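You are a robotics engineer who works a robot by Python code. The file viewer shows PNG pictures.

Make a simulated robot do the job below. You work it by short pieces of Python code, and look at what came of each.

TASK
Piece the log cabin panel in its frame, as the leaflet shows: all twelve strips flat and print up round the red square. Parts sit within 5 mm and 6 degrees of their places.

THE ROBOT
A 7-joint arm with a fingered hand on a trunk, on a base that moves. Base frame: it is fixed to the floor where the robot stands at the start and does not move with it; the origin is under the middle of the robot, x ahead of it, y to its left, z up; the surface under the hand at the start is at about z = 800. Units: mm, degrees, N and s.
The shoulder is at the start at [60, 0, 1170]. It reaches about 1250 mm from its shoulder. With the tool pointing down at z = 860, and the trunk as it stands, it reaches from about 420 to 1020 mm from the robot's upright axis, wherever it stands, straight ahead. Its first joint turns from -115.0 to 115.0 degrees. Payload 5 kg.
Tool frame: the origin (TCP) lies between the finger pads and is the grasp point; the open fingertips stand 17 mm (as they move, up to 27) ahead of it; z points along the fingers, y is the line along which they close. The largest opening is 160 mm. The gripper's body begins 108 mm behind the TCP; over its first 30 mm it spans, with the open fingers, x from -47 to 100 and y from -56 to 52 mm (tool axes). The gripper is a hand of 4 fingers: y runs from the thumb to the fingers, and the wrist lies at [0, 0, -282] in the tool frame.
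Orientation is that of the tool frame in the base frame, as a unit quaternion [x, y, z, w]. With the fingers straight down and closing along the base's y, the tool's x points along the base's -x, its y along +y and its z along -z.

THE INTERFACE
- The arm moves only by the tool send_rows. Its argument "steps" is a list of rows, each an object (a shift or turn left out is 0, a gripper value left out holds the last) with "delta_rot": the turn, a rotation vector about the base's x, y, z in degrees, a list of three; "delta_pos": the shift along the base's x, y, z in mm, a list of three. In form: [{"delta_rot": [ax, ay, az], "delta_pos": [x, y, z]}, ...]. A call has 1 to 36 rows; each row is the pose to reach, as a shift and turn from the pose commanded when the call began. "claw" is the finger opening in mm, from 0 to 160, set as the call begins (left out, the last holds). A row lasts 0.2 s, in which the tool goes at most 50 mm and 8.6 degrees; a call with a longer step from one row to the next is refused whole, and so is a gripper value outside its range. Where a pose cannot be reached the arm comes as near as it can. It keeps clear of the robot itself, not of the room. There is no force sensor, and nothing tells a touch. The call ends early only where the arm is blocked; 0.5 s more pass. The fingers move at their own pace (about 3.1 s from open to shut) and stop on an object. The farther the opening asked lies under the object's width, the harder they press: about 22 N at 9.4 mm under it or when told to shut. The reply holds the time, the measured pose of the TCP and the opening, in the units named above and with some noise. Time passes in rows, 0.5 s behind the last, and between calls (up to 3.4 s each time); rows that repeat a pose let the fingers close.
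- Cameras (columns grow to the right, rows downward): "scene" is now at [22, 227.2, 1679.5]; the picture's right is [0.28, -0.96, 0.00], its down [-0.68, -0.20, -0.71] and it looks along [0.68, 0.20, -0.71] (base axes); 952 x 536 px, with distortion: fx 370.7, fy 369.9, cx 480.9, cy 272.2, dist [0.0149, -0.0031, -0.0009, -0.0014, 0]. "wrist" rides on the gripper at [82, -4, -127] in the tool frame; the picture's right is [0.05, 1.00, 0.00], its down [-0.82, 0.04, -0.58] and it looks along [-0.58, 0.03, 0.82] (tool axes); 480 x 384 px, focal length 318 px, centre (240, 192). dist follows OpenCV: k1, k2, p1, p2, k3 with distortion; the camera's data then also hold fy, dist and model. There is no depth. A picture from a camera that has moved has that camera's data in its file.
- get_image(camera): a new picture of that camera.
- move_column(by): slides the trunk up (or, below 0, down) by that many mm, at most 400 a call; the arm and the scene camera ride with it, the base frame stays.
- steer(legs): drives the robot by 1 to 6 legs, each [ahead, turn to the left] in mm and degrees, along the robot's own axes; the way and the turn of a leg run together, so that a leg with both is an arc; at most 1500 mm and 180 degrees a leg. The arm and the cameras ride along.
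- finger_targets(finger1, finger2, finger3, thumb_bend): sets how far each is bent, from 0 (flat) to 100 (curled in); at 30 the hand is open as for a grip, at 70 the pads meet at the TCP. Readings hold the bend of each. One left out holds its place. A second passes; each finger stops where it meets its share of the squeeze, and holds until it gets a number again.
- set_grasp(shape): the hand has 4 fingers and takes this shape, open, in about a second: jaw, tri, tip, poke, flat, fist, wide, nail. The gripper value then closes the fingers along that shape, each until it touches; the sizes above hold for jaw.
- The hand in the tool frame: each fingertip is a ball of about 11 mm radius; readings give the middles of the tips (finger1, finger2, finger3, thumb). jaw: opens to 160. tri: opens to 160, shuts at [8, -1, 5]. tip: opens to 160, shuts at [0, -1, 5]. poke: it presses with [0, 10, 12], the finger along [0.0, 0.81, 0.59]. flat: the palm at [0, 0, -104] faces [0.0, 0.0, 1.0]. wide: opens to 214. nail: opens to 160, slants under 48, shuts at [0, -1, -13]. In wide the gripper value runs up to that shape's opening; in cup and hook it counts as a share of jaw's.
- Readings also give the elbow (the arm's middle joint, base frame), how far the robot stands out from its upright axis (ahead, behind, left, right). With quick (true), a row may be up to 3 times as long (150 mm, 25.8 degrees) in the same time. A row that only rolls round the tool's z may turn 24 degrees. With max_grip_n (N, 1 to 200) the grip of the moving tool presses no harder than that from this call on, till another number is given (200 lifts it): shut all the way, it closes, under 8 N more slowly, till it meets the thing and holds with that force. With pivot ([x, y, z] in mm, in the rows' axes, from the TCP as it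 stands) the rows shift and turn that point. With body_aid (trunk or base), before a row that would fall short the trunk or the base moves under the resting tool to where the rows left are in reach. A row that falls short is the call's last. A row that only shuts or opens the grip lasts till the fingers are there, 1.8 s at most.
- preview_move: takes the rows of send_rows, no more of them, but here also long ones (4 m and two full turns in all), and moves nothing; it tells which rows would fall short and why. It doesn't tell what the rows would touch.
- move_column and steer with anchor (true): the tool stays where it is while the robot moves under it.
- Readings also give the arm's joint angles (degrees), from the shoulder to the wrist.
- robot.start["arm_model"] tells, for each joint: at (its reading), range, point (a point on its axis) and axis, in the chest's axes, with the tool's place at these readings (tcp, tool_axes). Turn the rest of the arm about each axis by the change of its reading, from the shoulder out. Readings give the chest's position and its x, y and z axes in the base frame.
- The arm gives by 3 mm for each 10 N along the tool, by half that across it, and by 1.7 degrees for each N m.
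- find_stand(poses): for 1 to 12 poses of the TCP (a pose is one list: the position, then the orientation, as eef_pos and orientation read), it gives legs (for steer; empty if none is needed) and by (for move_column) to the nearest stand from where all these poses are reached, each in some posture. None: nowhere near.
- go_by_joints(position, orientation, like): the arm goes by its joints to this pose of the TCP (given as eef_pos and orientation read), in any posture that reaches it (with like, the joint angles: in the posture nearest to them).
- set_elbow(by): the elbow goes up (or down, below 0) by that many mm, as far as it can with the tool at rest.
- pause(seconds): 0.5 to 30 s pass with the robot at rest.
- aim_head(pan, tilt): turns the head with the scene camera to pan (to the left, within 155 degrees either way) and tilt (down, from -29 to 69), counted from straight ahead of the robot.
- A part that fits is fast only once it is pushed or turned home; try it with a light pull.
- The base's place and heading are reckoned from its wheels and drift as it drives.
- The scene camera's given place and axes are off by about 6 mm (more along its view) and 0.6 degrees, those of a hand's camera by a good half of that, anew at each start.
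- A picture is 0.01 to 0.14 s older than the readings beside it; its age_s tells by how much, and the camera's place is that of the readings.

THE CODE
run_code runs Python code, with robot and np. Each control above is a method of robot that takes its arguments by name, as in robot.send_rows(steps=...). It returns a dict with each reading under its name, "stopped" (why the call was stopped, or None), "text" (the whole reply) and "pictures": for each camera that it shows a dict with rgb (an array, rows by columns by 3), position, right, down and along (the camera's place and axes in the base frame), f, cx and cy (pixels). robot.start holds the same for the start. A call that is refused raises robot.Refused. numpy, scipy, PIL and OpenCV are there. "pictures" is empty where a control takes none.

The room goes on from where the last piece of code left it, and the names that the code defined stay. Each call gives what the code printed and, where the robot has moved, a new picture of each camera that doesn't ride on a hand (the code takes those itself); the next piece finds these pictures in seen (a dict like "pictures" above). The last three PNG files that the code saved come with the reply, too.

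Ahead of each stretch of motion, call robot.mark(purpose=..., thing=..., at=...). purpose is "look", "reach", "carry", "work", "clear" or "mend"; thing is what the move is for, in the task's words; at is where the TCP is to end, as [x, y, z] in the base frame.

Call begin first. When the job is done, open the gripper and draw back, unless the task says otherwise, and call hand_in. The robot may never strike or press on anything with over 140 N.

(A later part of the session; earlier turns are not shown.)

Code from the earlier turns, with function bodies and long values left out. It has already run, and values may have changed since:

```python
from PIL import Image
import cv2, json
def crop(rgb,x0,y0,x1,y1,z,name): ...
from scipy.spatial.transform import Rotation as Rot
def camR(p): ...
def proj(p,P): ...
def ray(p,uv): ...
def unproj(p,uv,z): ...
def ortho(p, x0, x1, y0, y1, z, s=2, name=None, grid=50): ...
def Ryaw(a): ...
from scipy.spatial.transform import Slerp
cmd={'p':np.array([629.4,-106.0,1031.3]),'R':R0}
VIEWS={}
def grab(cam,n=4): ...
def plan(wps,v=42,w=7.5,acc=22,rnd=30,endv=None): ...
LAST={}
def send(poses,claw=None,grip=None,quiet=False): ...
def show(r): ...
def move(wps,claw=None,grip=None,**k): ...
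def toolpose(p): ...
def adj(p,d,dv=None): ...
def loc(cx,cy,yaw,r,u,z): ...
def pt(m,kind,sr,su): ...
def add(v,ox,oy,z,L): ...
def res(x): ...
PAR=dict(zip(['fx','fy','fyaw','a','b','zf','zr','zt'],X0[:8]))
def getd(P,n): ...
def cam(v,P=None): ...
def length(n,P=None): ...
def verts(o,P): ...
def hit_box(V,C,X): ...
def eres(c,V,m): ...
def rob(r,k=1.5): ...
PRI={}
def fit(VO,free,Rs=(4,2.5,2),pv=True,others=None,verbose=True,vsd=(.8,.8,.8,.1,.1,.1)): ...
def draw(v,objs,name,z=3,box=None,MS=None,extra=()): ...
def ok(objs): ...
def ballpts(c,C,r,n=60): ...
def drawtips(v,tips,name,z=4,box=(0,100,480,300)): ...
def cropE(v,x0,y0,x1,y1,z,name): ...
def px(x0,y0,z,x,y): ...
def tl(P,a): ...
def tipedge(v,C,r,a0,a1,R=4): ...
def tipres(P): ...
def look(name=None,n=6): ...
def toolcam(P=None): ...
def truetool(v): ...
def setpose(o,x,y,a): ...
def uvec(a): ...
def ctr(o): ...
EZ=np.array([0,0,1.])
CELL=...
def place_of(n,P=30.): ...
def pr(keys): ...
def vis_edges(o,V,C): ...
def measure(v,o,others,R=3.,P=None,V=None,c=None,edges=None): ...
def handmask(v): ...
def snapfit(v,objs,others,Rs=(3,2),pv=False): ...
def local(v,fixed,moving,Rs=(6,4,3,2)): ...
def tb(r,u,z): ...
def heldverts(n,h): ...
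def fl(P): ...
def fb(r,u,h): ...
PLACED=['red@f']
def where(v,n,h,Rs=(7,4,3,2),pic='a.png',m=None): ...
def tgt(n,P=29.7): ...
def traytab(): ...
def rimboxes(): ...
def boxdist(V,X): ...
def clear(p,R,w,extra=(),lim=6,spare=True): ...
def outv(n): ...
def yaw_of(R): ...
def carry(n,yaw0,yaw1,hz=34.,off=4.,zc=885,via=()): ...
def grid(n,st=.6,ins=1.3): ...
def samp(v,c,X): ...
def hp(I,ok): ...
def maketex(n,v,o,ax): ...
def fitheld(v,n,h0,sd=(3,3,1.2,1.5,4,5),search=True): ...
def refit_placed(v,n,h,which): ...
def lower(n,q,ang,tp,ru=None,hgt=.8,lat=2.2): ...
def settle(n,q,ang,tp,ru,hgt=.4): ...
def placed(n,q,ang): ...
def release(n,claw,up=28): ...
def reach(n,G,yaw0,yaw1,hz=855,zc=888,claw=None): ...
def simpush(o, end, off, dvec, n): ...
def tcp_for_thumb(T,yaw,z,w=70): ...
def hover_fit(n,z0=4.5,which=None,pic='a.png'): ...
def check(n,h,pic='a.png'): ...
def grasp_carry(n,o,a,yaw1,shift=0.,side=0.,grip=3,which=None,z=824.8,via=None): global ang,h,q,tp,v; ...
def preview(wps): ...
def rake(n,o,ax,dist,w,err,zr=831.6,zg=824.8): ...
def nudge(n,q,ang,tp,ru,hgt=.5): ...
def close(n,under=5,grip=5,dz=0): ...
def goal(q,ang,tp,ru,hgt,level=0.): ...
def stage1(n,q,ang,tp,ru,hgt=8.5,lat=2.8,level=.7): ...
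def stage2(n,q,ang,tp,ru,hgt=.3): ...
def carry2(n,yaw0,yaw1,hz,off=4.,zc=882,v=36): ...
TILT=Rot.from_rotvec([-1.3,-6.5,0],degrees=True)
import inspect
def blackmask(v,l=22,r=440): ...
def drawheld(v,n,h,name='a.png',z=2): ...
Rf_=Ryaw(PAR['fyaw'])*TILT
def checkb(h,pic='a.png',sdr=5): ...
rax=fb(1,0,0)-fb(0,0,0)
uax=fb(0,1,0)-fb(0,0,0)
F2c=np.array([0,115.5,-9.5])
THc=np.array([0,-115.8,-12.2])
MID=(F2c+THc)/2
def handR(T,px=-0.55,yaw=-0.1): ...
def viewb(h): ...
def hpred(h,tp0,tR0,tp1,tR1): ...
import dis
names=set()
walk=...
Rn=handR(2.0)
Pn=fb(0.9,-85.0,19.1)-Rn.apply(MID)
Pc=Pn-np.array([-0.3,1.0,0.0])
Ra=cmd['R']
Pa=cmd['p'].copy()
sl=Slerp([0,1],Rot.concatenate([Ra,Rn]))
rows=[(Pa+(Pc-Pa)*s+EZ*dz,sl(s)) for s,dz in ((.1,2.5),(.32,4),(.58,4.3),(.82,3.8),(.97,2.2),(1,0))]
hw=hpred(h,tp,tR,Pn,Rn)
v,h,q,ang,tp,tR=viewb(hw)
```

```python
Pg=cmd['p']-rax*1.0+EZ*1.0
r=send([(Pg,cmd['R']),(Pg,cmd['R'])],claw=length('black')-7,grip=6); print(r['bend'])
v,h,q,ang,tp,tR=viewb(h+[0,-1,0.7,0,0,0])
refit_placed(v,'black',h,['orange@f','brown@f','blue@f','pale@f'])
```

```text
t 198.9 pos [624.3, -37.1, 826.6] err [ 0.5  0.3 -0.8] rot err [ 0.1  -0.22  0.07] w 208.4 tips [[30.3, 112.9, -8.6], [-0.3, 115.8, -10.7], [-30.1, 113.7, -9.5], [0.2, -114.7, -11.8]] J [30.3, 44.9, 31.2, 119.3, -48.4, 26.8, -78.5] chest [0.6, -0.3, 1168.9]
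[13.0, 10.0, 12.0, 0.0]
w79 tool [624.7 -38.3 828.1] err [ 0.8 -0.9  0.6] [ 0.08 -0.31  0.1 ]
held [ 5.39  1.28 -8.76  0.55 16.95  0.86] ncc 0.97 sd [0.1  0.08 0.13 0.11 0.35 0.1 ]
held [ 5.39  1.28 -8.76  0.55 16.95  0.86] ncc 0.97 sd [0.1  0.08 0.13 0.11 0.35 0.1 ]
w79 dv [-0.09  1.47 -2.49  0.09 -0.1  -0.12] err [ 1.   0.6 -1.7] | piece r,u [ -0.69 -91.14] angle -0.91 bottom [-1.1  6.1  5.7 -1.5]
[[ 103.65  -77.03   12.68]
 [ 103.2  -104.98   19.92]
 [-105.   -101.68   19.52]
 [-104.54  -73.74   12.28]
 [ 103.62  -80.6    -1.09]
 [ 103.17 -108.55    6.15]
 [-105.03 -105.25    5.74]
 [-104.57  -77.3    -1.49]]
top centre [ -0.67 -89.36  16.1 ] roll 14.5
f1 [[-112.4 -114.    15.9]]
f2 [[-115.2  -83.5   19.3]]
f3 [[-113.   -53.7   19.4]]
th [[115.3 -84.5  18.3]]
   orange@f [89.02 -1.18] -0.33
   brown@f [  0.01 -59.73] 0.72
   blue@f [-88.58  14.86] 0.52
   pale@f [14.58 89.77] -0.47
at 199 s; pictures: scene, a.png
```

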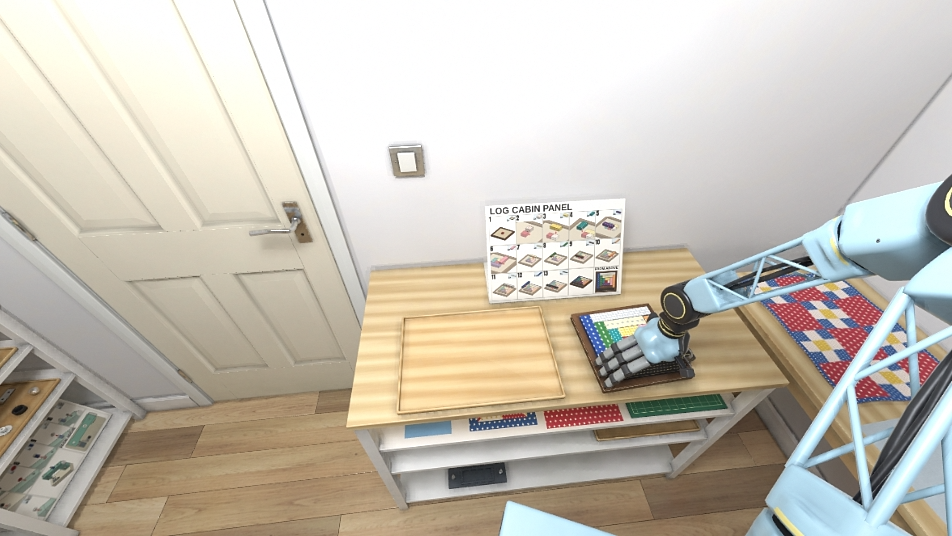

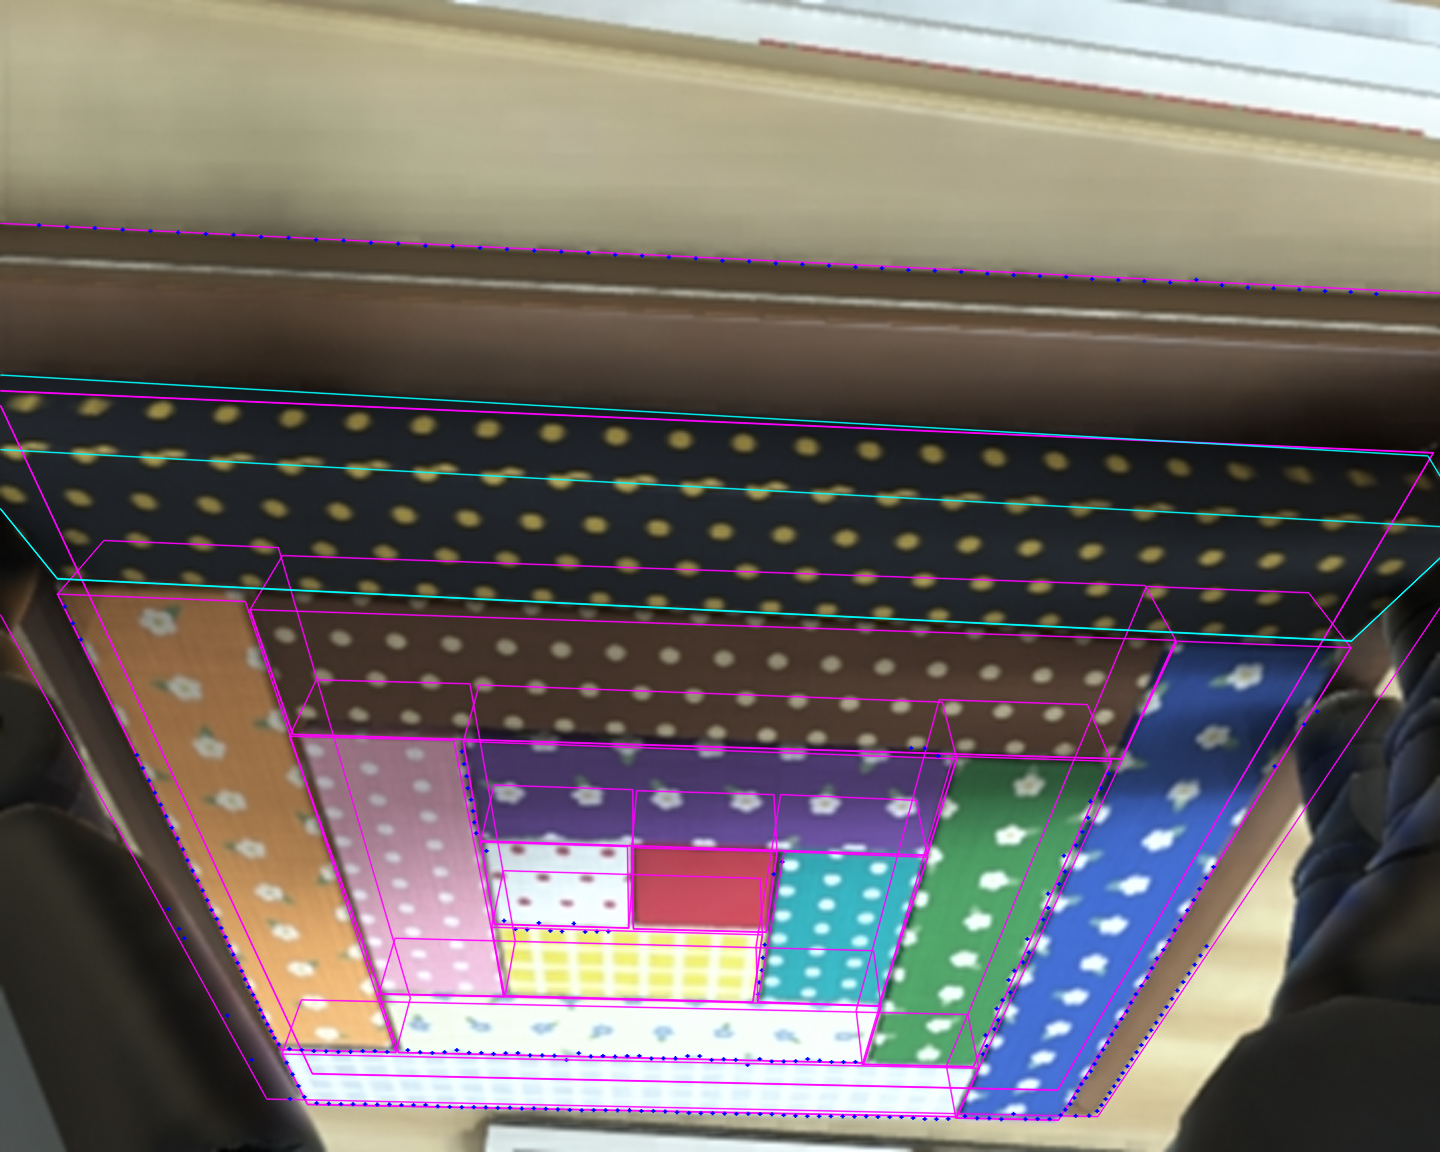

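```python
piv=fb(-100,-84,18); Pa=cmd['p'].copy(); Ra=cmd['R']
def yawed(a,du,dz):
    dR=Rot.from_euler('z',a,degrees=True); return (Pa+(piv+dR.apply(tp-piv))-tp+uax*du+rax*0.3+EZ*dz,dR*Ra)
rows=[yawed(.6,.1,.8),yawed(1.25,.3,1.3),yawed(1.25,0,2.6),yawed(1.2,-.4,4.0)]
r=send(rows)
v,h,q,ang,tp,tR=viewb(h+[0,0,0.5,0,-7,0])
```

```text
t 200.0 pos [626.0, -36.9, 831.1] err [ 0.5  0.  -0.3] rot err [0.11 0.13 0.16] w 207.1 tips [[30.1, 111.6, -7.4], [-0.2, 115.1, -9.0], [-29.6, 112.5, -8.2], [0.2, -114.7, -11.8]] J [31.0, 44.9, 32.2, 118.8, -47.9, 28.1, -80.3] chest [0.5, -0.4, 1168.9]
w80 tool [626.4 -37.5 831.7] err [ 0.9 -0.6  0.2] [0.1  0.05 0.21]
held [ 5.6   1.47 -7.83  0.58 15.7   0.93] ncc 0.97 sd [0.1  0.07 0.13 0.11 0.35 0.11]
held [ 5.6   1.47 -7.83  0.58 15.7   0.93] ncc 0.97 sd [0.1  0.07 0.13 0.11 0.35 0.11]
w80 dv [ 0.76  0.78 -2.    0.14 -0.09 -0.13] err [ 1.9  0.3 -1.5] | piece r,u [  0.28 -88.82] angle 0.32 bottom [2.  8.8 9.  2.3]
[[ 104.31  -72.54   15.84]
 [ 104.47 -100.61   22.61]
 [-103.75 -101.76   22.86]
 [-103.91  -73.7    16.08]
 [ 104.31  -75.88    2.01]
 [ 104.47 -103.95    8.78]
 [-103.75 -105.1     9.03]
 [-103.91  -77.03    2.25]]
top centre [  0.28 -87.15  19.35] roll 13.6
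f1 [[-109.3 -113.9   19.4]]
f2 [[-113.4  -83.7   22.2]]
f3 [[-111.4  -54.3   22.5]]
th [[116.4 -79.5  22. ]]
at 200 s; pictures: scene, a.png
```

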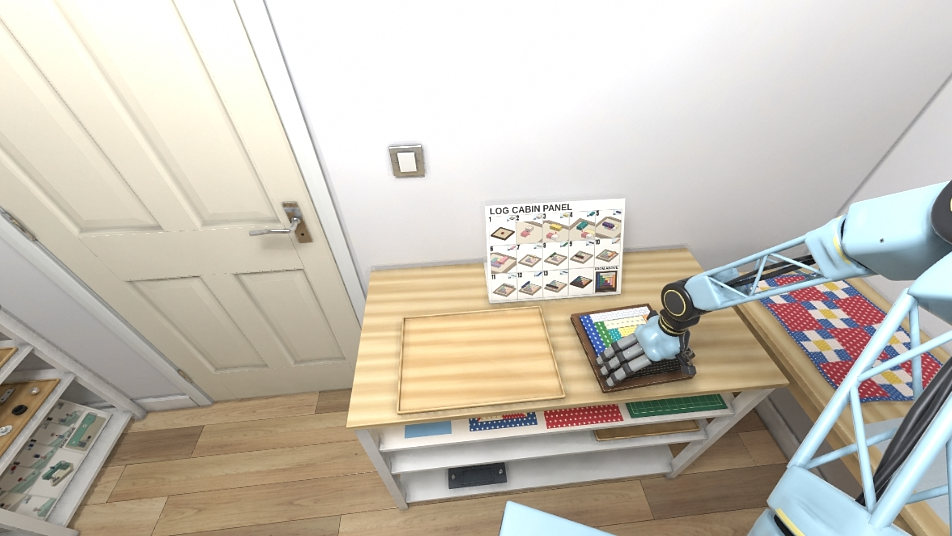

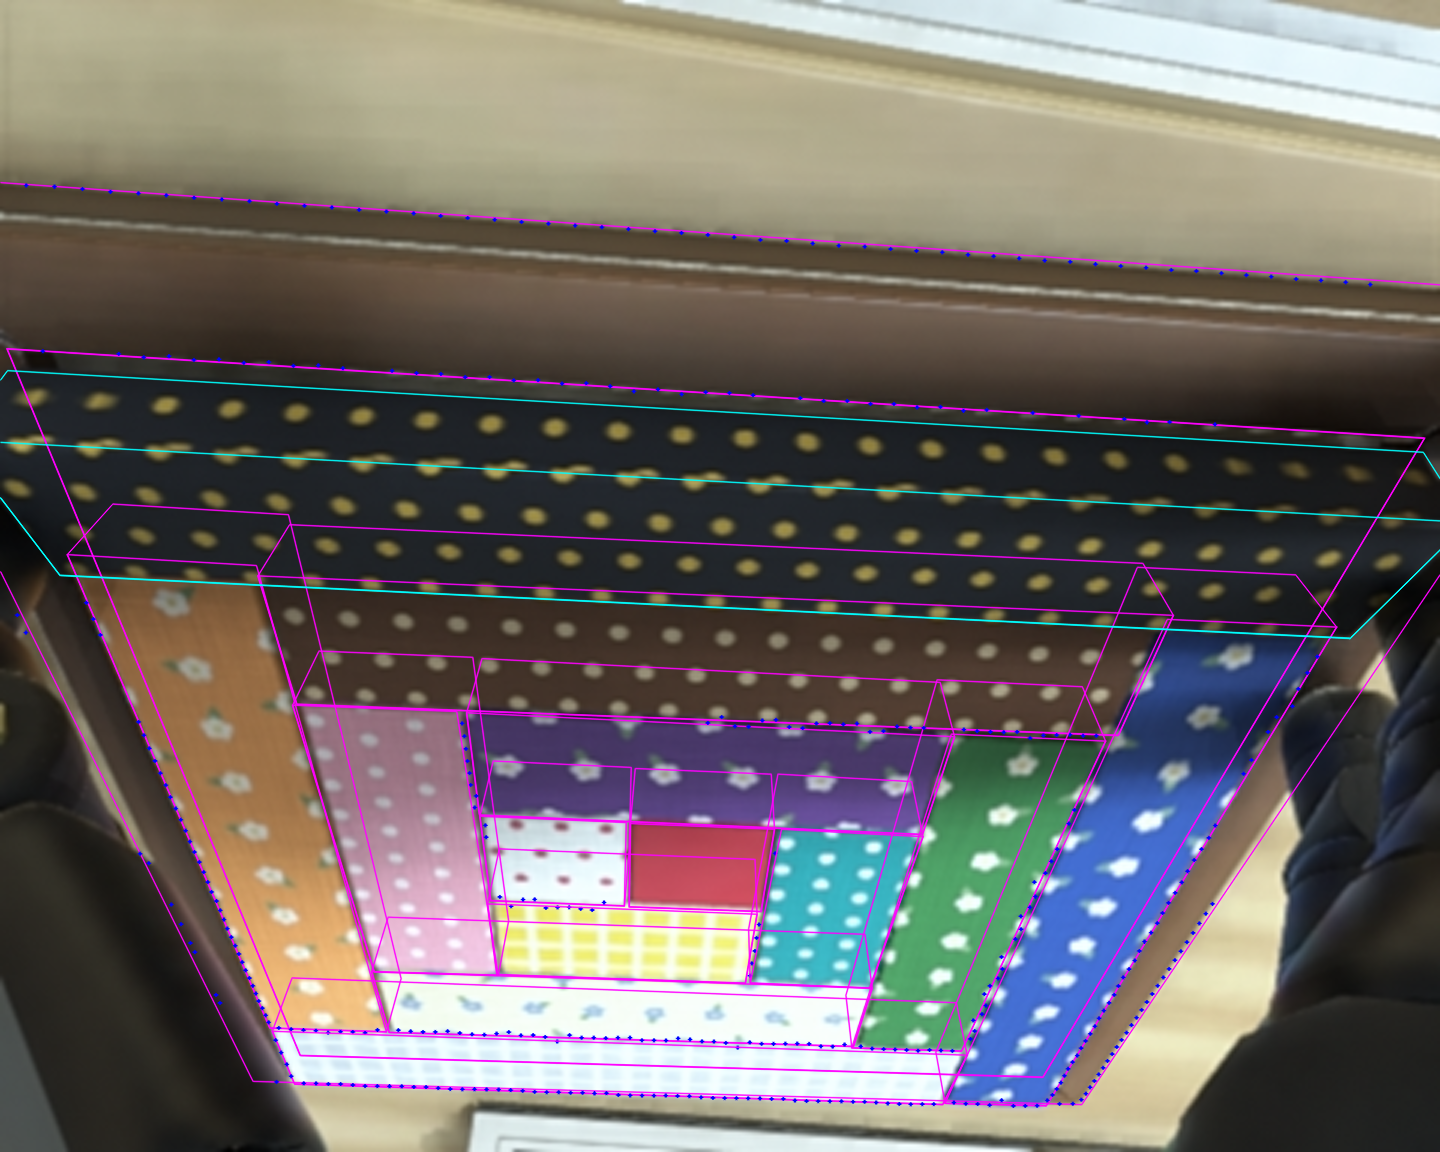

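```python
def rigid(q,tp,tR,droll,dang,near_u,dz):
    W_=np.array([fb(*x) for x in q]); ax=tp+tR.apply(MID)
    dR=Rot.from_euler('z',dang,degrees=True)*Rot.from_rotvec(rax*droll,degrees=True)
    W2=ax+dR.apply(W_-ax); q2=fl(W2)
    sh=uax*(near_u-q2[[5,6],1].mean())+rax*(0.1-q2[:,0].mean())+EZ*dz
    print('planned',fl(W2+sh).round(1).tolist())
    tp2=ax+dR.apply(tp-ax)+sh
    for nm,t in zip(['f1','f2','f3','th'],LAST['fingertips']): print(nm,fl(tp2+(dR*tR).apply(t)).round(1))
    return tp2,dR
tp2,dR=rigid(q,tp,tR,9.0,-ang,-103.8,1.3)
e_now=tp-cmd['p']; e_exp=0.5*e_now+0.5*np.array([0.3,1.0,-0.7])
P1=tp2-e_exp; R1=dR*cmd['R']; print((P1-cmd['p']).round(2))
r=move([(P1,R1)],v=14,w=3.2,acc=10)
v,h,q,ang,tp,tR=viewb(h+[0,0,0,0,0,0])
```

```text
planned [[104.2, -73.9, 18.6], [104.2, -102.7, 20.9], [-104.0, -102.7, 21.0], [-104.0, -73.9, 18.7], [104.2, -75.0, 4.5], [104.2, -103.8, 6.8], [-104.0, -103.8, 6.8], [-104.0, -75.0, 4.5]]
f1 [[-109.7 -114.1   15.7]]
f2 [[-113.6  -84.7   23.2]]
f3 [[-111.4  -55.7   28. ]]
th [[116.2 -81.8  23.7]]
[ 0.74 -0.24  1.07]
t 201.2 pos [626.4, -36.1, 831.6] err [ 0.2  1.1 -0.9] rot err [ 0.04  0.19 -0.04] w 208.4 tips [[30.1, 111.6, -7.4], [-0.2, 114.1, -8.7], [-29.6, 112.5, -8.2], [0.2, -114.7, -11.8]] J [30.3, 42.0, 27.7, 124.1, -53.2, 14.2, -75.7] chest [0.7, -0.3, 1168.9]
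w81 tool [627.7 -37.6 833.3] err [ 1.5 -0.4  0.8] [-0.04  0.12  0.01]
held [ 5.66  1.24 -7.88  0.75 15.6   0.94] ncc 0.97 sd [0.1  0.08 0.13 0.11 0.35 0.11]
held [ 5.66  1.24 -7.88  0.75 15.6   0.94] ncc 0.97 sd [0.1  0.08 0.13 0.11 0.35 0.11]
w81 dv [-0.45  1.94 -2.4   0.09 -0.09 -0.12] err [ 1.3  1.5 -1.4] | piece r,u [ -0.41 -88.37] angle -0.24 bottom [4.7 7.  6.  3.7]
[[ 103.74  -73.84   18.88]
 [ 103.61 -102.62   21.2 ]
 [-104.61 -101.76   20.23]
 [-104.48  -72.98   17.91]
 [ 103.8   -74.99    4.7 ]
 [ 103.67 -103.77    7.02]
 [-104.55 -102.9     6.04]
 [-104.42  -74.12    3.72]]
top centre [ -0.44 -87.8   19.55] roll 4.6
f1 [[-110.5 -113.1   15.3]]
f2 [[-113.3  -83.7   22.3]]
f3 [[-112.1  -54.7   27.4]]
th [[115.5 -81.7  23.6]]
at 201 s; pictures: scene, a.png
```

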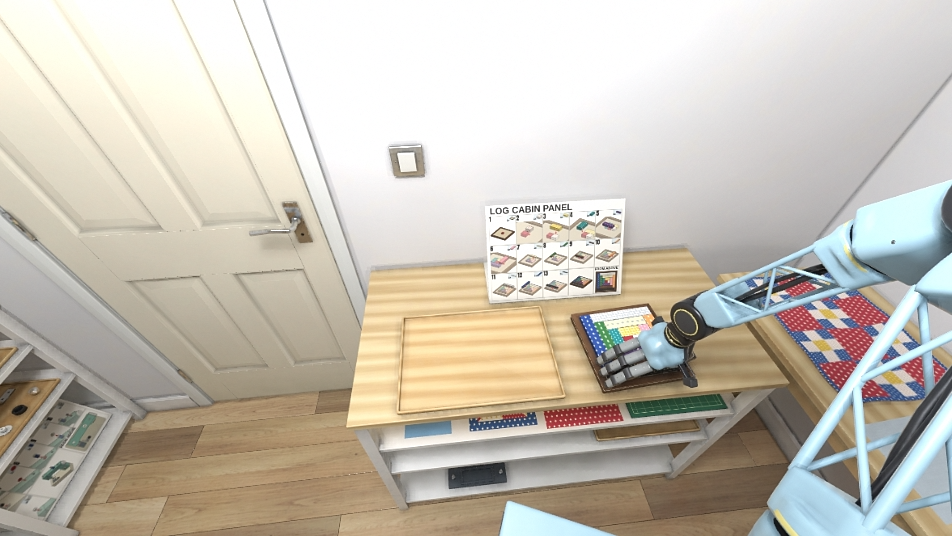

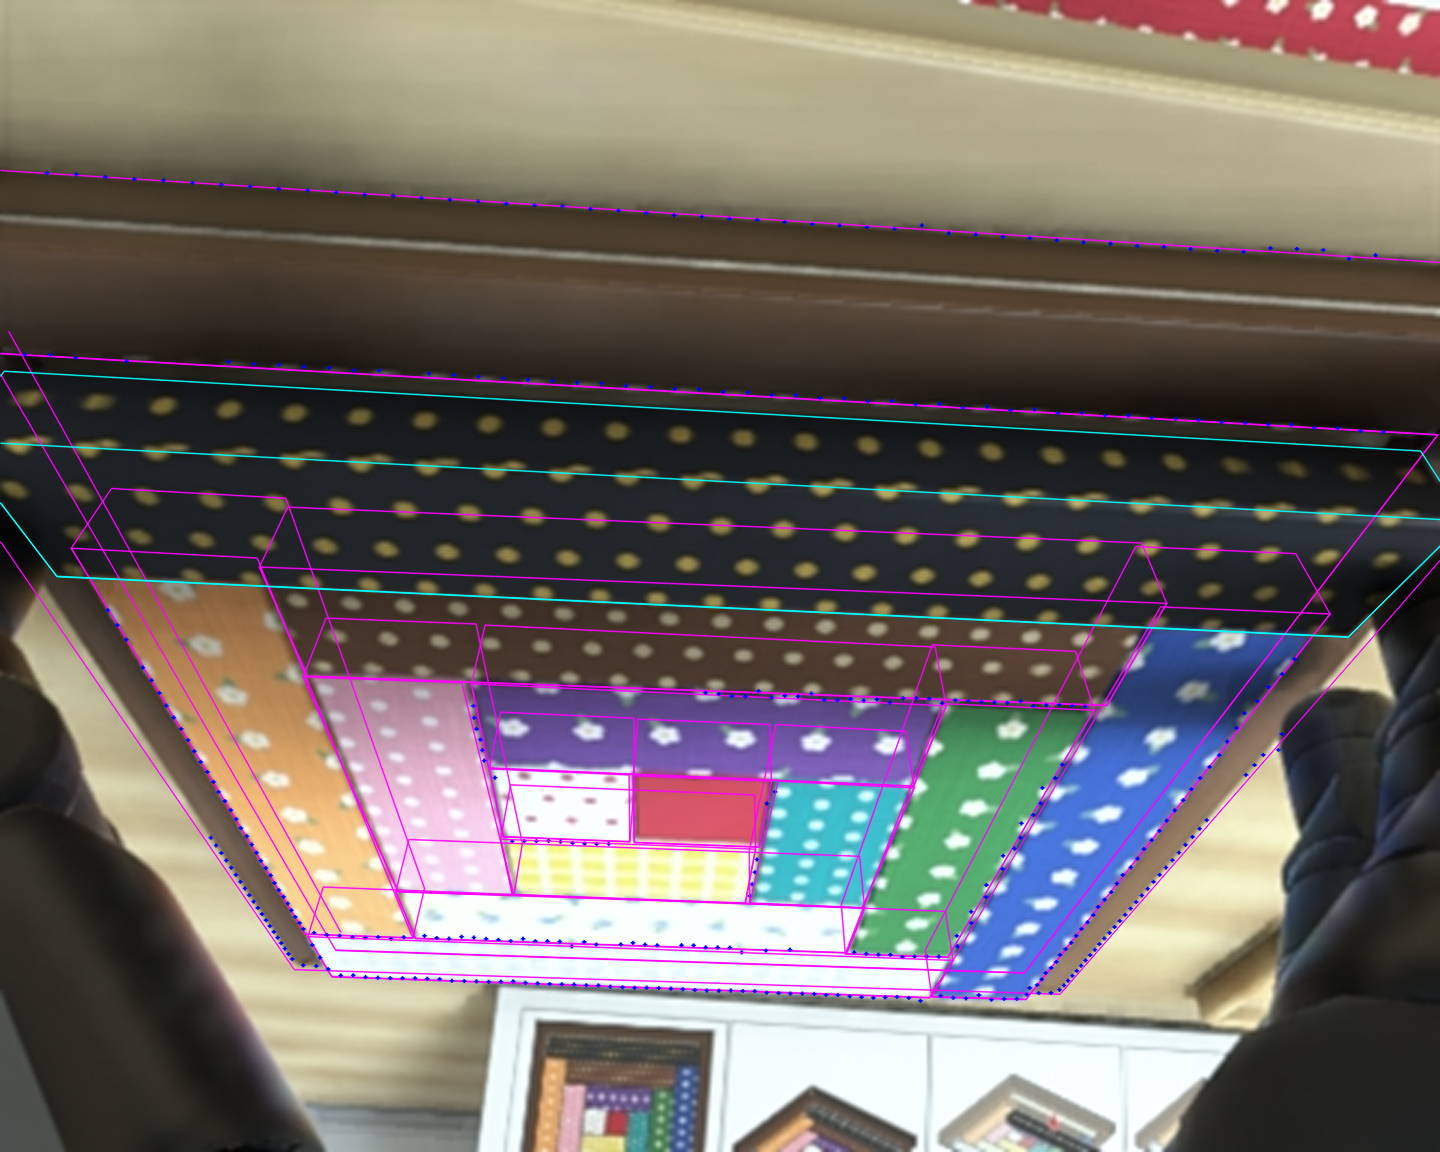

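```python
P1=cmd['p']-EZ*3.2+rax*0.3
robot.mark(purpose='carry',thing='black strip',at=[float(x) for x in P1.round(1)])
r=send([((cmd['p']+P1)/2,cmd['R']),(P1,cmd['R'])])
v,h,q,ang,tp,tR=viewb(h)
```

```text
t 202.1 pos [626.9, -36.2, 830.9] err [0.5 1.2 1.6] rot err [0.31 0.48 0.13] w 204.6 tips [[30.1, 111.6, -7.4], [-0.2, 114.1, -8.7], [-29.9, 110.8, -7.0], [0.2, -114.7, -11.8]] J [31.0, 42.6, 28.4, 123.8, -52.9, 14.6, -76.3] chest [0.5, -0.3, 1168.9]
w82 tool [627.7 -36.5 829.7] err [1.4 1.  0.4] [0.2  0.49 0.09]
held [ 5.69  0.43 -7.57  0.58 14.91  0.94] ncc 0.97 sd [0.1  0.08 0.13 0.11 0.36 0.11]
held [ 5.69  0.43 -7.57  0.58 14.91  0.94] ncc 0.97 sd [0.1  0.08 0.13 0.11 0.36 0.11]
w82 dv [-1.81  0.4  -1.15  0.14 -0.25 -0.1 ] err [ 0.1  1.4 -0.3] | piece r,u [  0.25 -89.34] angle -0.13 bottom [1.6 3.6 4.5 2.5]
[[ 104.42  -74.68   15.77]
 [ 104.36 -103.49   17.77]
 [-103.86 -103.     18.71]
 [-103.8   -74.2    16.7 ]
 [ 104.36  -75.67    1.57]
 [ 104.3  -104.47    3.58]
 [-103.92 -103.99    4.51]
 [-103.87  -75.19    2.51]]
top centre [  0.28 -88.84  17.24] roll 4.0
f1 [[-110.6 -114.4   13.9]]
f2 [[-113.4  -84.9   21. ]]
f3 [[-110.5  -55.4   24.9]]
th [[115.4 -82.6  20.9]]
at 202 s; pictures: scene, a.png
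```

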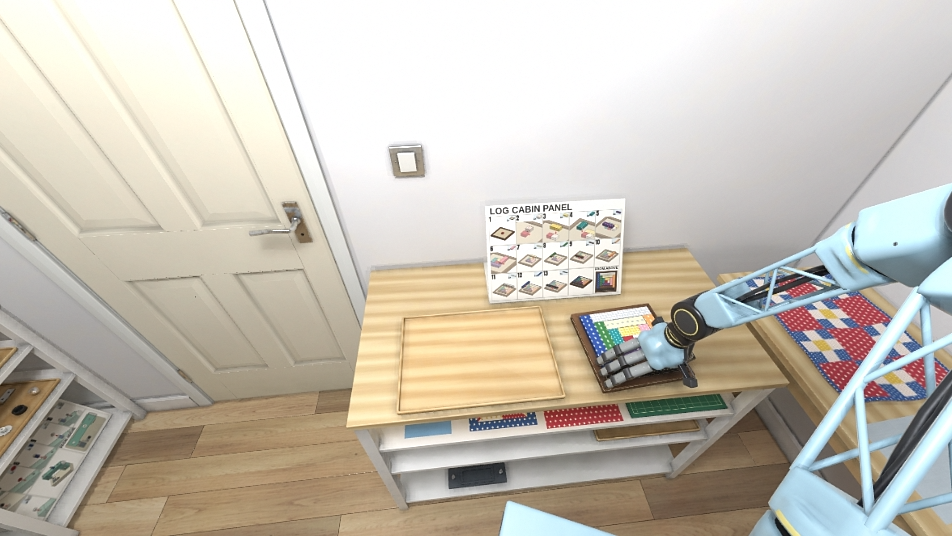

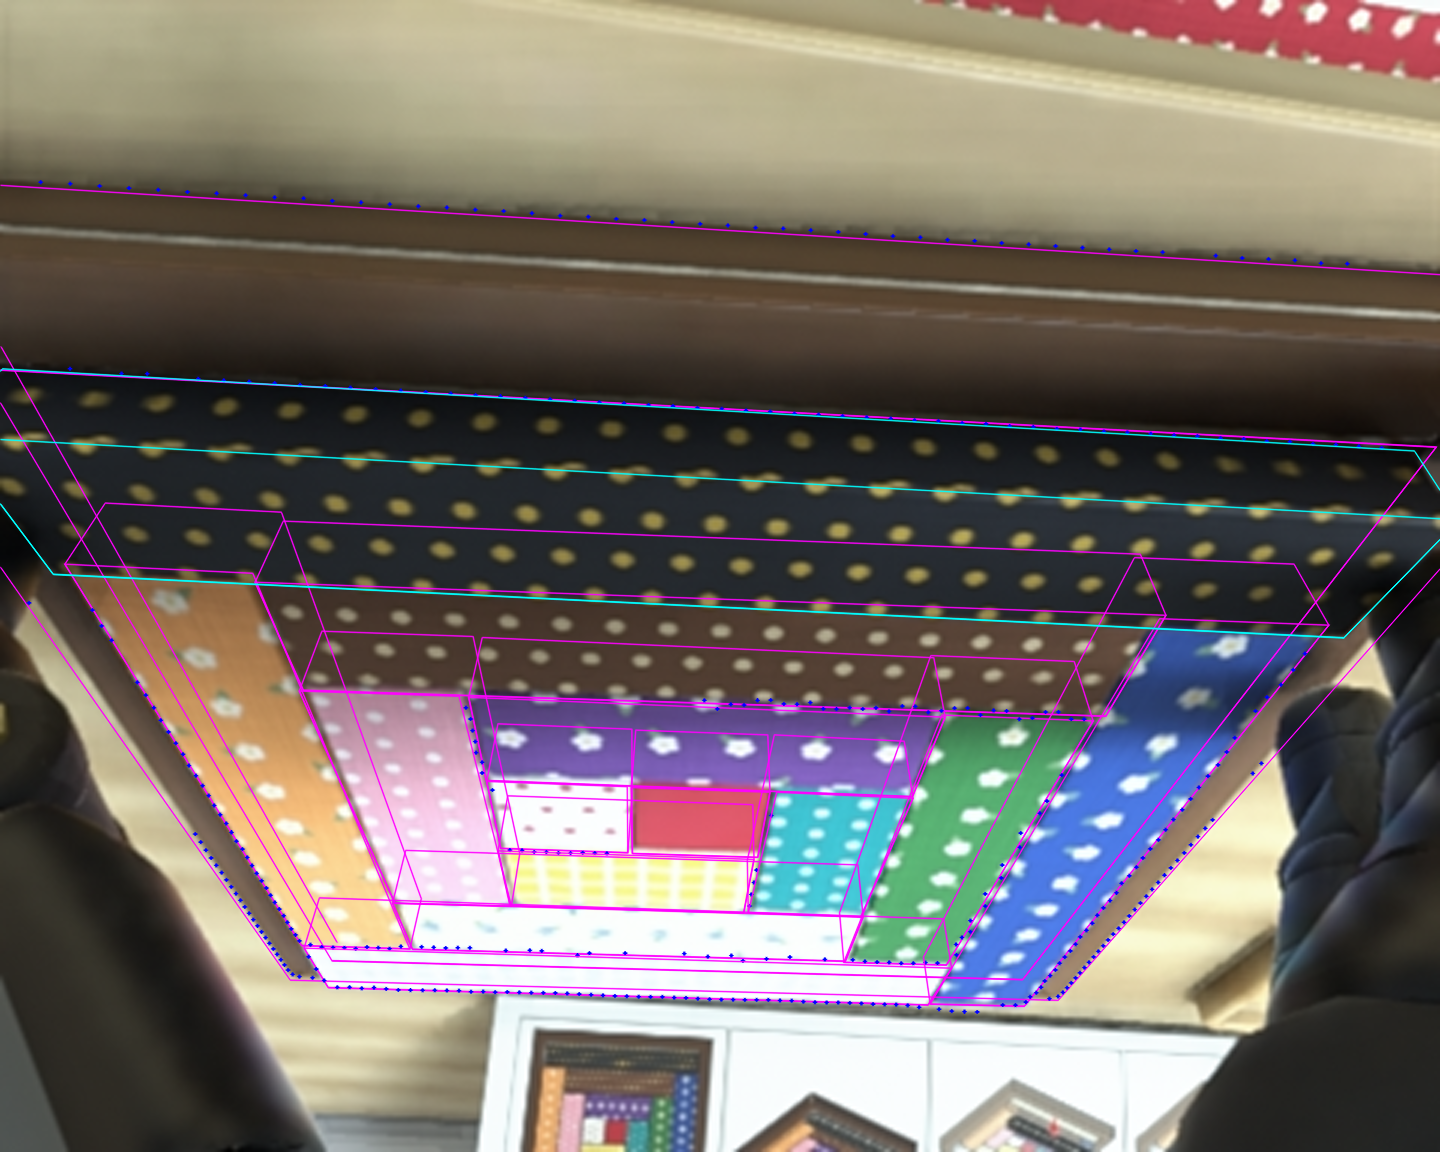

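```python
robot.mark(purpose='clear',thing='black strip',at=[float(x) for x in cmd['p'].round(1)])
r=robot.set_grasp(shape='wide'); LAST.clear(); LAST.update(r); show(r)
v,h,q,ang,tp,tR=viewb(h+[-0.5,0,3,0,-4,0])
```

```text
t 203.0 pos [627.0, -37.1, 829.4] err [0.6 0.3 0.1] rot err [ 0.34  0.38 -0.01] w 212.1 tips [[29.8, 116.8, -10.3], [-0.3, 118.2, -10.8], [-30.6, 114.8, -9.6], [-0.4, -118.3, -13.9]] J [30.5, 42.5, 27.8, 123.9, -53.1, 14.2, -75.8] chest [0.6, -0.4, 1168.9]
w83 tool [626.3 -35.9 830.2] err [-0.   1.5  0.8] [0.1  0.28 0.  ]
held [ 6.27  1.01 -3.64  0.77 10.65  0.56] ncc 0.97 sd [0.09 0.08 0.13 0.11 0.42 0.1 ]
held [ 6.27  1.01 -3.64  0.77 10.65  0.56] ncc 0.97 sd [0.09 0.08 0.13 0.11 0.42 0.1 ]
w83 dv [-0.12  0.25 -1.99  0.12 -0.08 -0.16] err [ 0.1  1.7 -0.9] | piece r,u [ -0.65 -88.5 ] angle 0.06 bottom [-1.5 -1.6 -1.8 -1.7]
[[ 103.44  -73.99   12.75]
 [ 103.47 -102.86   12.61]
 [-104.75 -103.08   12.43]
 [-104.78  -74.21   12.57]
 [ 103.46  -73.92   -1.48]
 [ 103.49 -102.79   -1.62]
 [-104.74 -103.01   -1.8 ]
 [-104.77  -74.14   -1.66]]
top centre [ -0.65 -88.53  12.59] roll -0.3
f1 [[-116.1 -114.3   16. ]]
f2 [[-117.8  -84.9   22.2]]
f3 [[-114.7  -54.8   26.7]]
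th [[118.7 -82.5  22.6]]
at 203 s; pictures: scene, a.png
```

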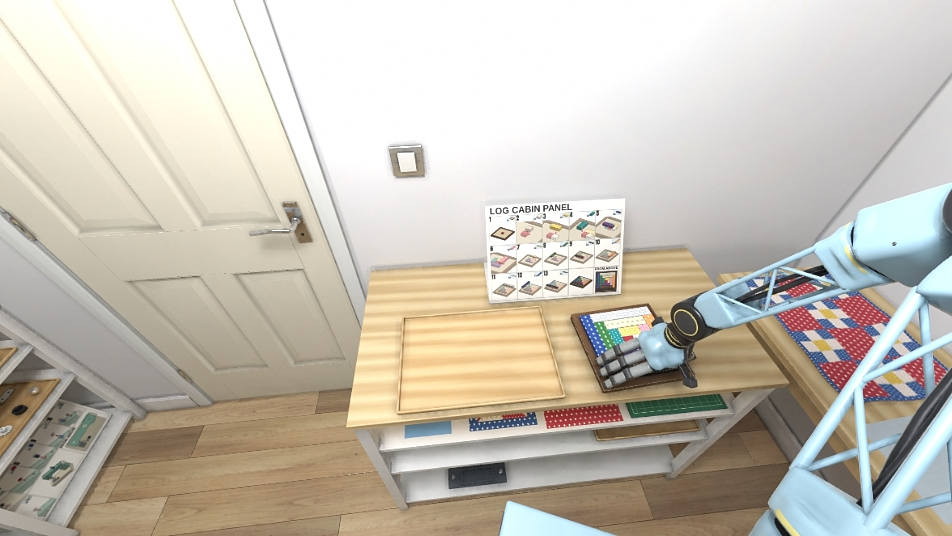

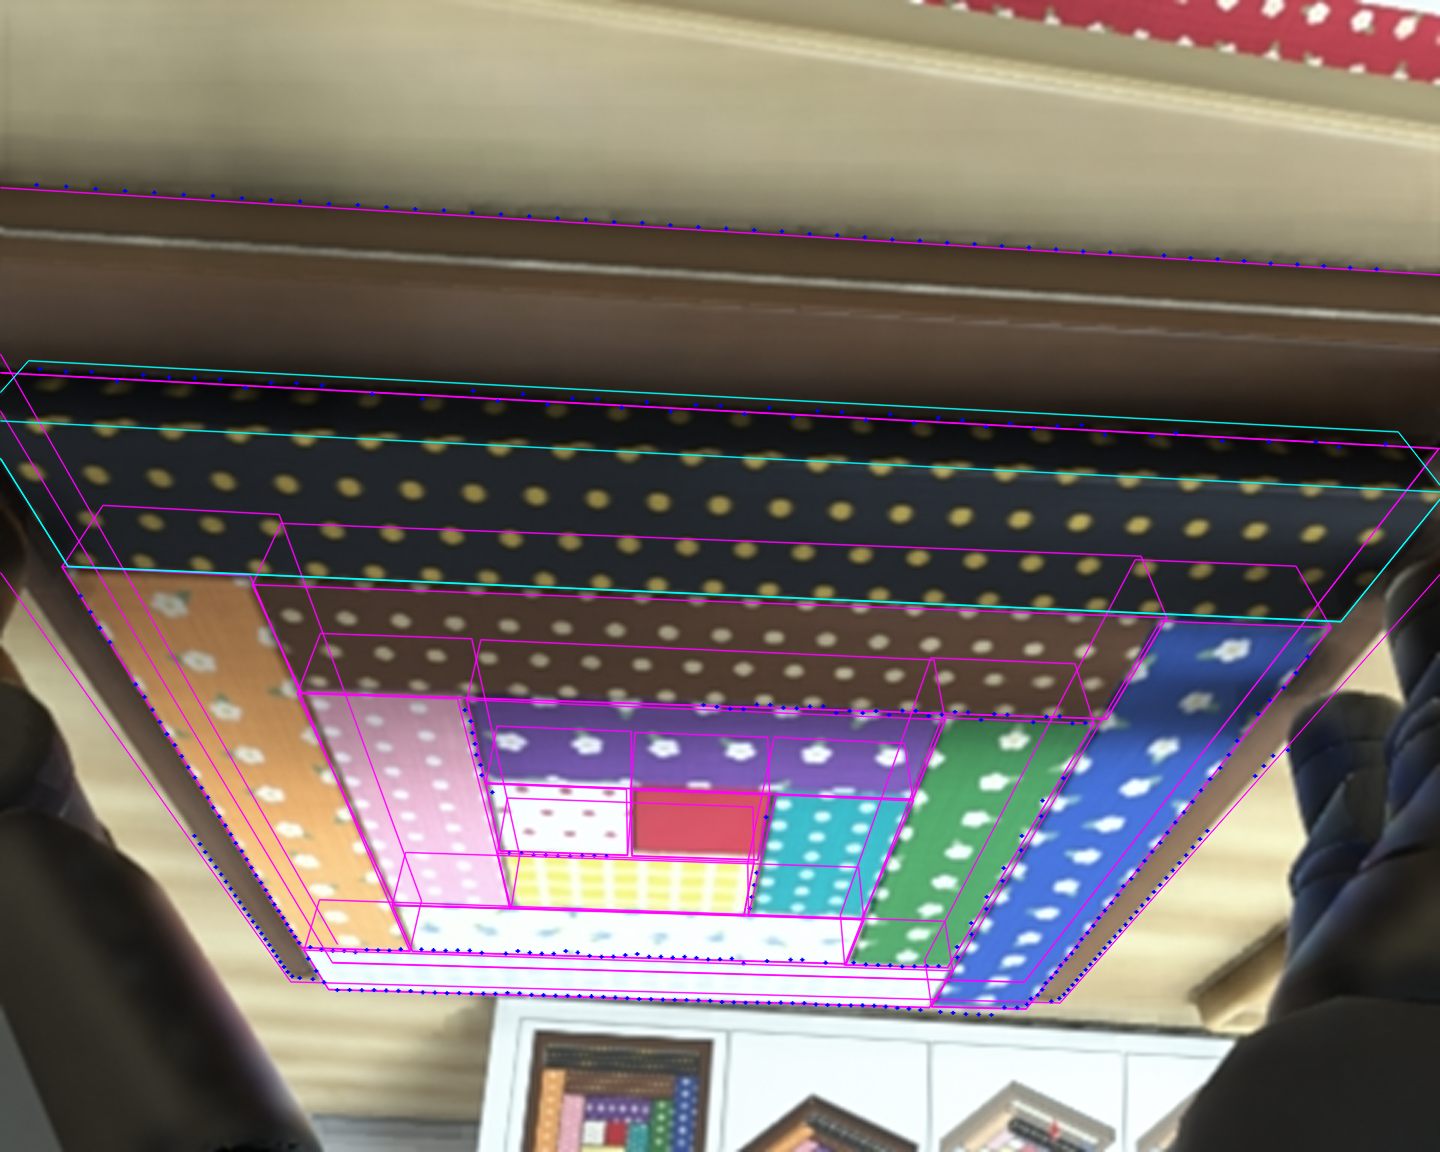

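```python
placed('black',q,ang)
Pe=fb(0,-125,165); Re=Ryaw(PAR['fyaw'])
robot.mark(purpose='clear',thing='log cabin panel',at=[float(x) for x in Pe.round(1)])
r=move([(cmd['p']+EZ*45,cmd['R']),(Pe,Re)],v=36,acc=10,rnd=40,endv=12)
v=look(n=8); crop(VIEWS[v]['rgb'],0,0,480,384,3,'a.png')
S=grab('scene',6); crop(S['rgb'],470,190,730,410,5,'b.png')
```

```text
t 205.0 pos [586.5, -53.0, 982.2] err [-0.9  1.4 -1. ] rot err [ 0.3  -0.28  0.3 ] w 211.2 tips [[30.0, 116.9, -10.9], [-0.9, 119.3, -11.4], [-29.9, 118.9, -10.8], [-0.1, -120.1, -15.2]] J [45.6, 30.2, 48.0, 122.8, -34.4, 41.0, -90.8] chest [0.4, -0.3, 1168.9]
w84 tool [585.6 -53.5 981.9] err [-1.8  0.9 -1.3] [ 0.09 -0.27  0.33]
at 205 s; pictures: scene, a.png, b.png
```

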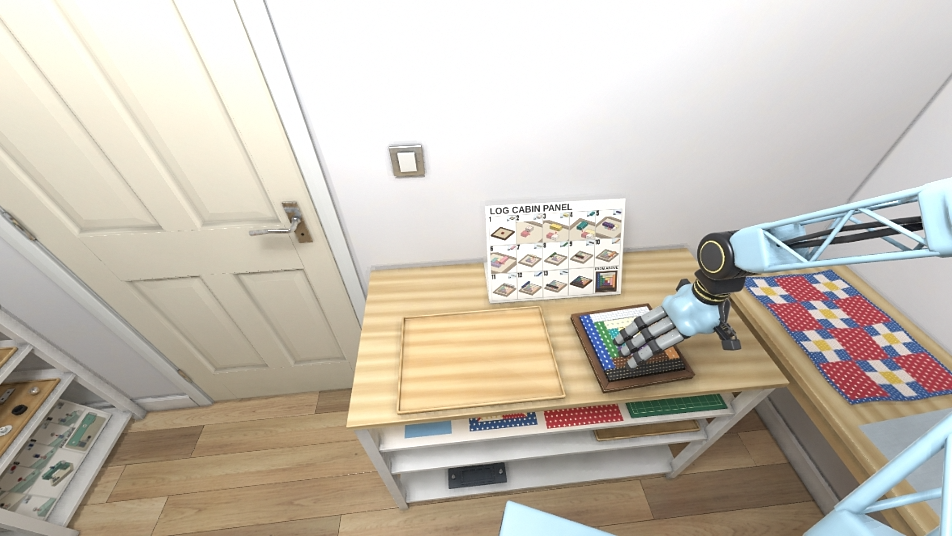

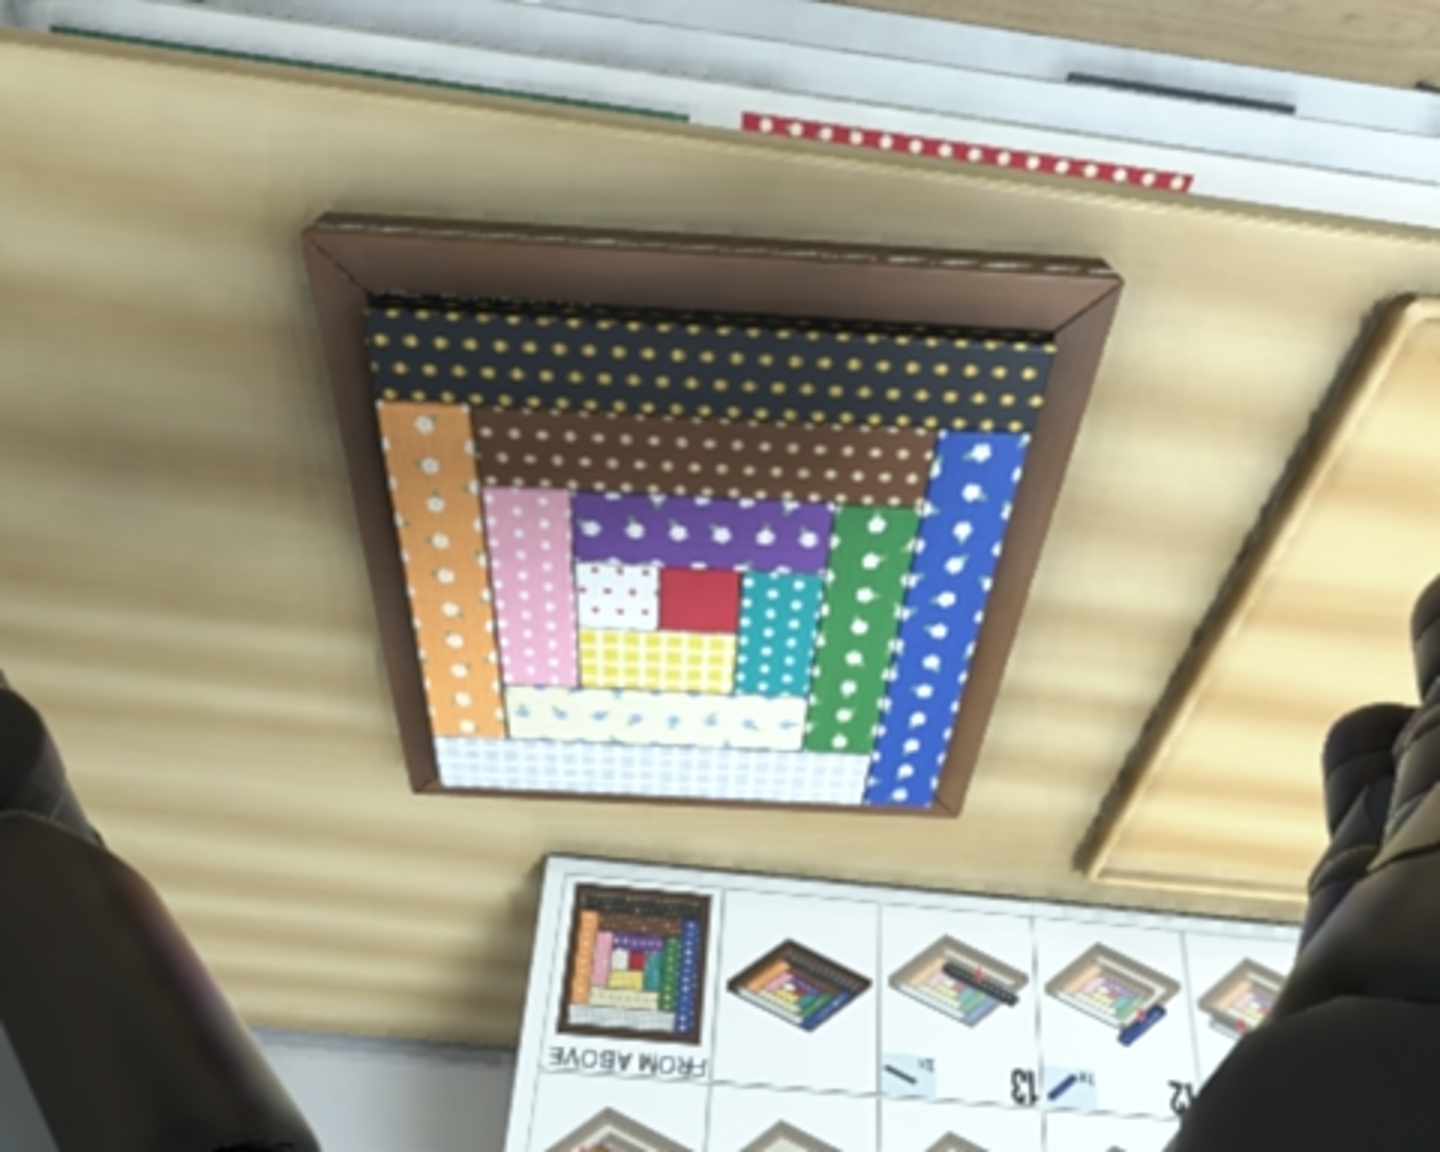

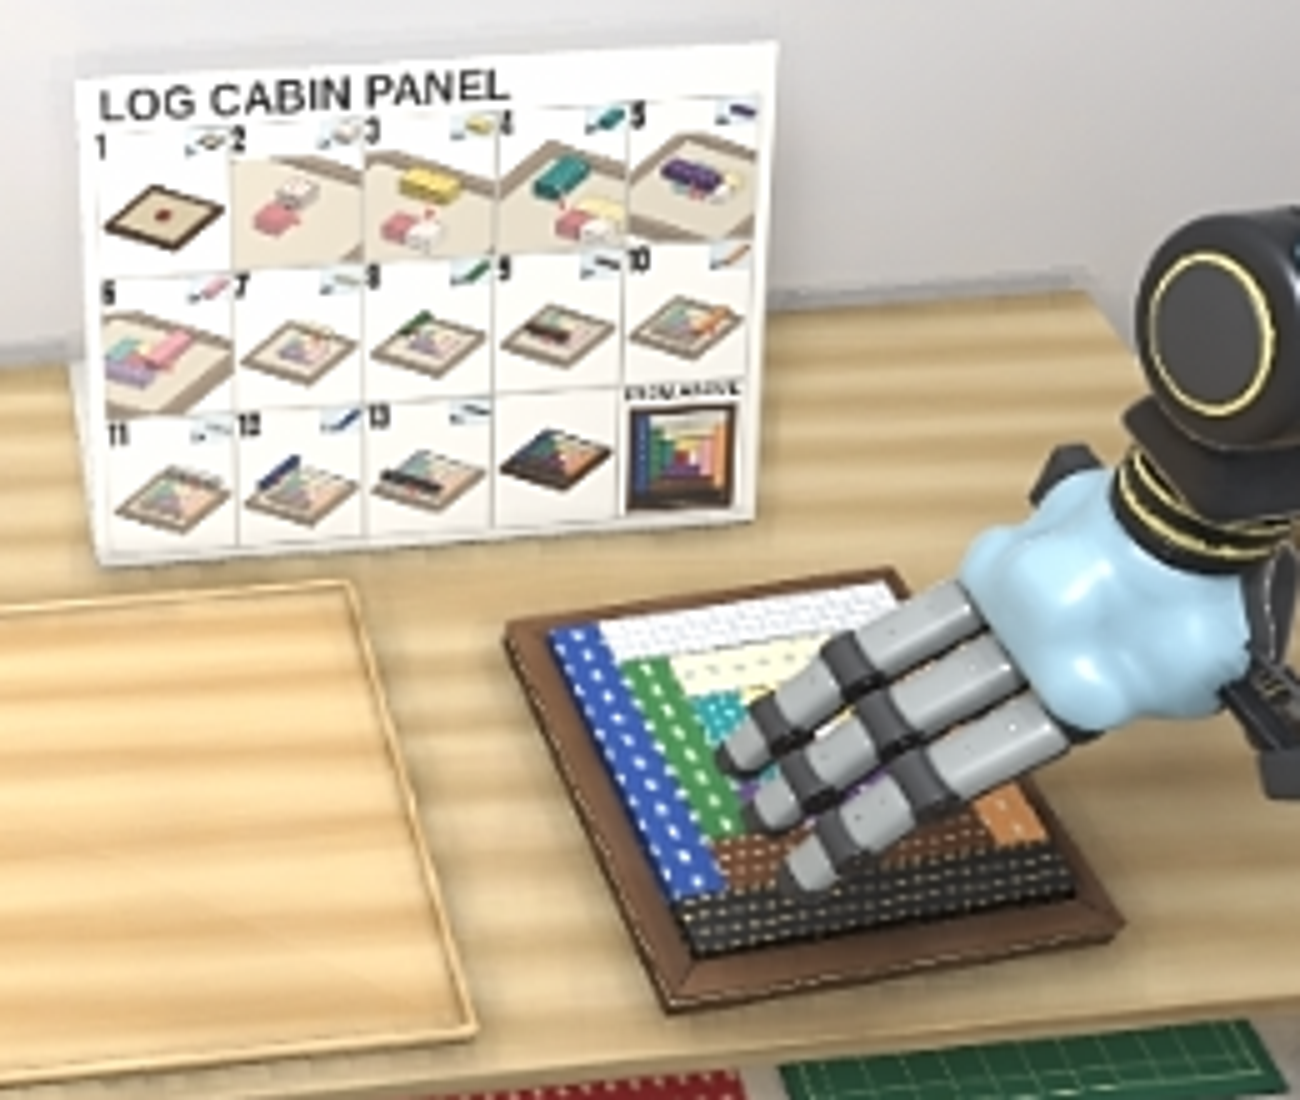

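```python
objs=['frame']+PLACED
strips=[o for o in PLACED if not o.startswith('red')]
for o in strips:
    for k,s_ in zip('xya',(2.,2.,2.)): PRI[o+k]=(PAR[o+k],s_)
fit({v:objs},[],Rs=(5,3,2),verbose=False,vsd=(1.5,1.5,1.5,.15,.15,.15))
MS=fit({v:objs},ok(strips),Rs=(3,2,2),verbose=False,vsd=(1.5,1.5,1.5,.15,.15,.15))
print('dv',getd(PAR,v+'_').round(2))
for o in strips:
    n=o.split('@')[0]; c=fl(ctr(o))[0,:2]; d=c-tgt(n,29.9)
    print(f'{n:7s} r,u {c.round(1)} off {np.linalg.norm(d):.1f} mm, angle {(PAR[o+"a"]-PAR["fyaw"]-CELL[n][2]+90)%180-90:.1f}')
z=4; s=np.arange(-130*z,130*z)/z; RR,UU=np.meshgrid(s,-s)
X=loc(PAR['fx'],PAR['fy'],PAR['fyaw'],RR,UU,PAR['zf']+PAR['H']); I,_=samp(v,cam(v),X); I=np.clip(I,0,255).astype(np.uint8).copy()
for o in PLACED:
    n=o.split('@')[0]
    if n not in CELL: continue
    c=tgt(n,29.9); L=length(n)/2; W_=PAR['W']/2; a,b=(L,W_) if CELL[n][2]==90 else (W_,L)
    cv2.rectangle(I,(int((c[0]-a+130)*z),int((130-c[1]-b)*z)),(int((c[0]+a+130)*z),int((130-c[1]+b)*z)),(255,0,255),1)
Image.fromarray(I).save('a.png')
```

```text
dv [ 0.72  0.21 -0.12  0.08  0.01 -0.08]
white   r,u [29.4 -0.9] off 1.0 mm, angle 0.3
yellow  r,u [15.3 29.6] off 0.5 mm, angle 0.0
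teal    r,u [-29.6  14.8] off 0.3 mm, angle -1.0
purple  r,u [ -0.  -29.6] off 0.3 mm, angle -0.2
pink    r,u [59.5  0.1] off 0.3 mm, angle 0.3
cream   r,u [14.5 58.8] off 1.1 mm, angle -0.0
green   r,u [-58.2  15.8] off 1.8 mm, angle -0.5
brown   r,u [  0.5 -58.8] off 1.1 mm, angle 0.8
orange  r,u [90.7  0.9] off 1.4 mm, angle 0.1
pale    r,u [15.7 90.8] off 1.3 mm, angle -0.2
blue    r,u [-89.4  16.1] off 1.2 mm, angle 0.4
black   r,u [  0.4 -89.2] off 0.7 mm, angle 0.1
at 205 s; pictures: a.png
```

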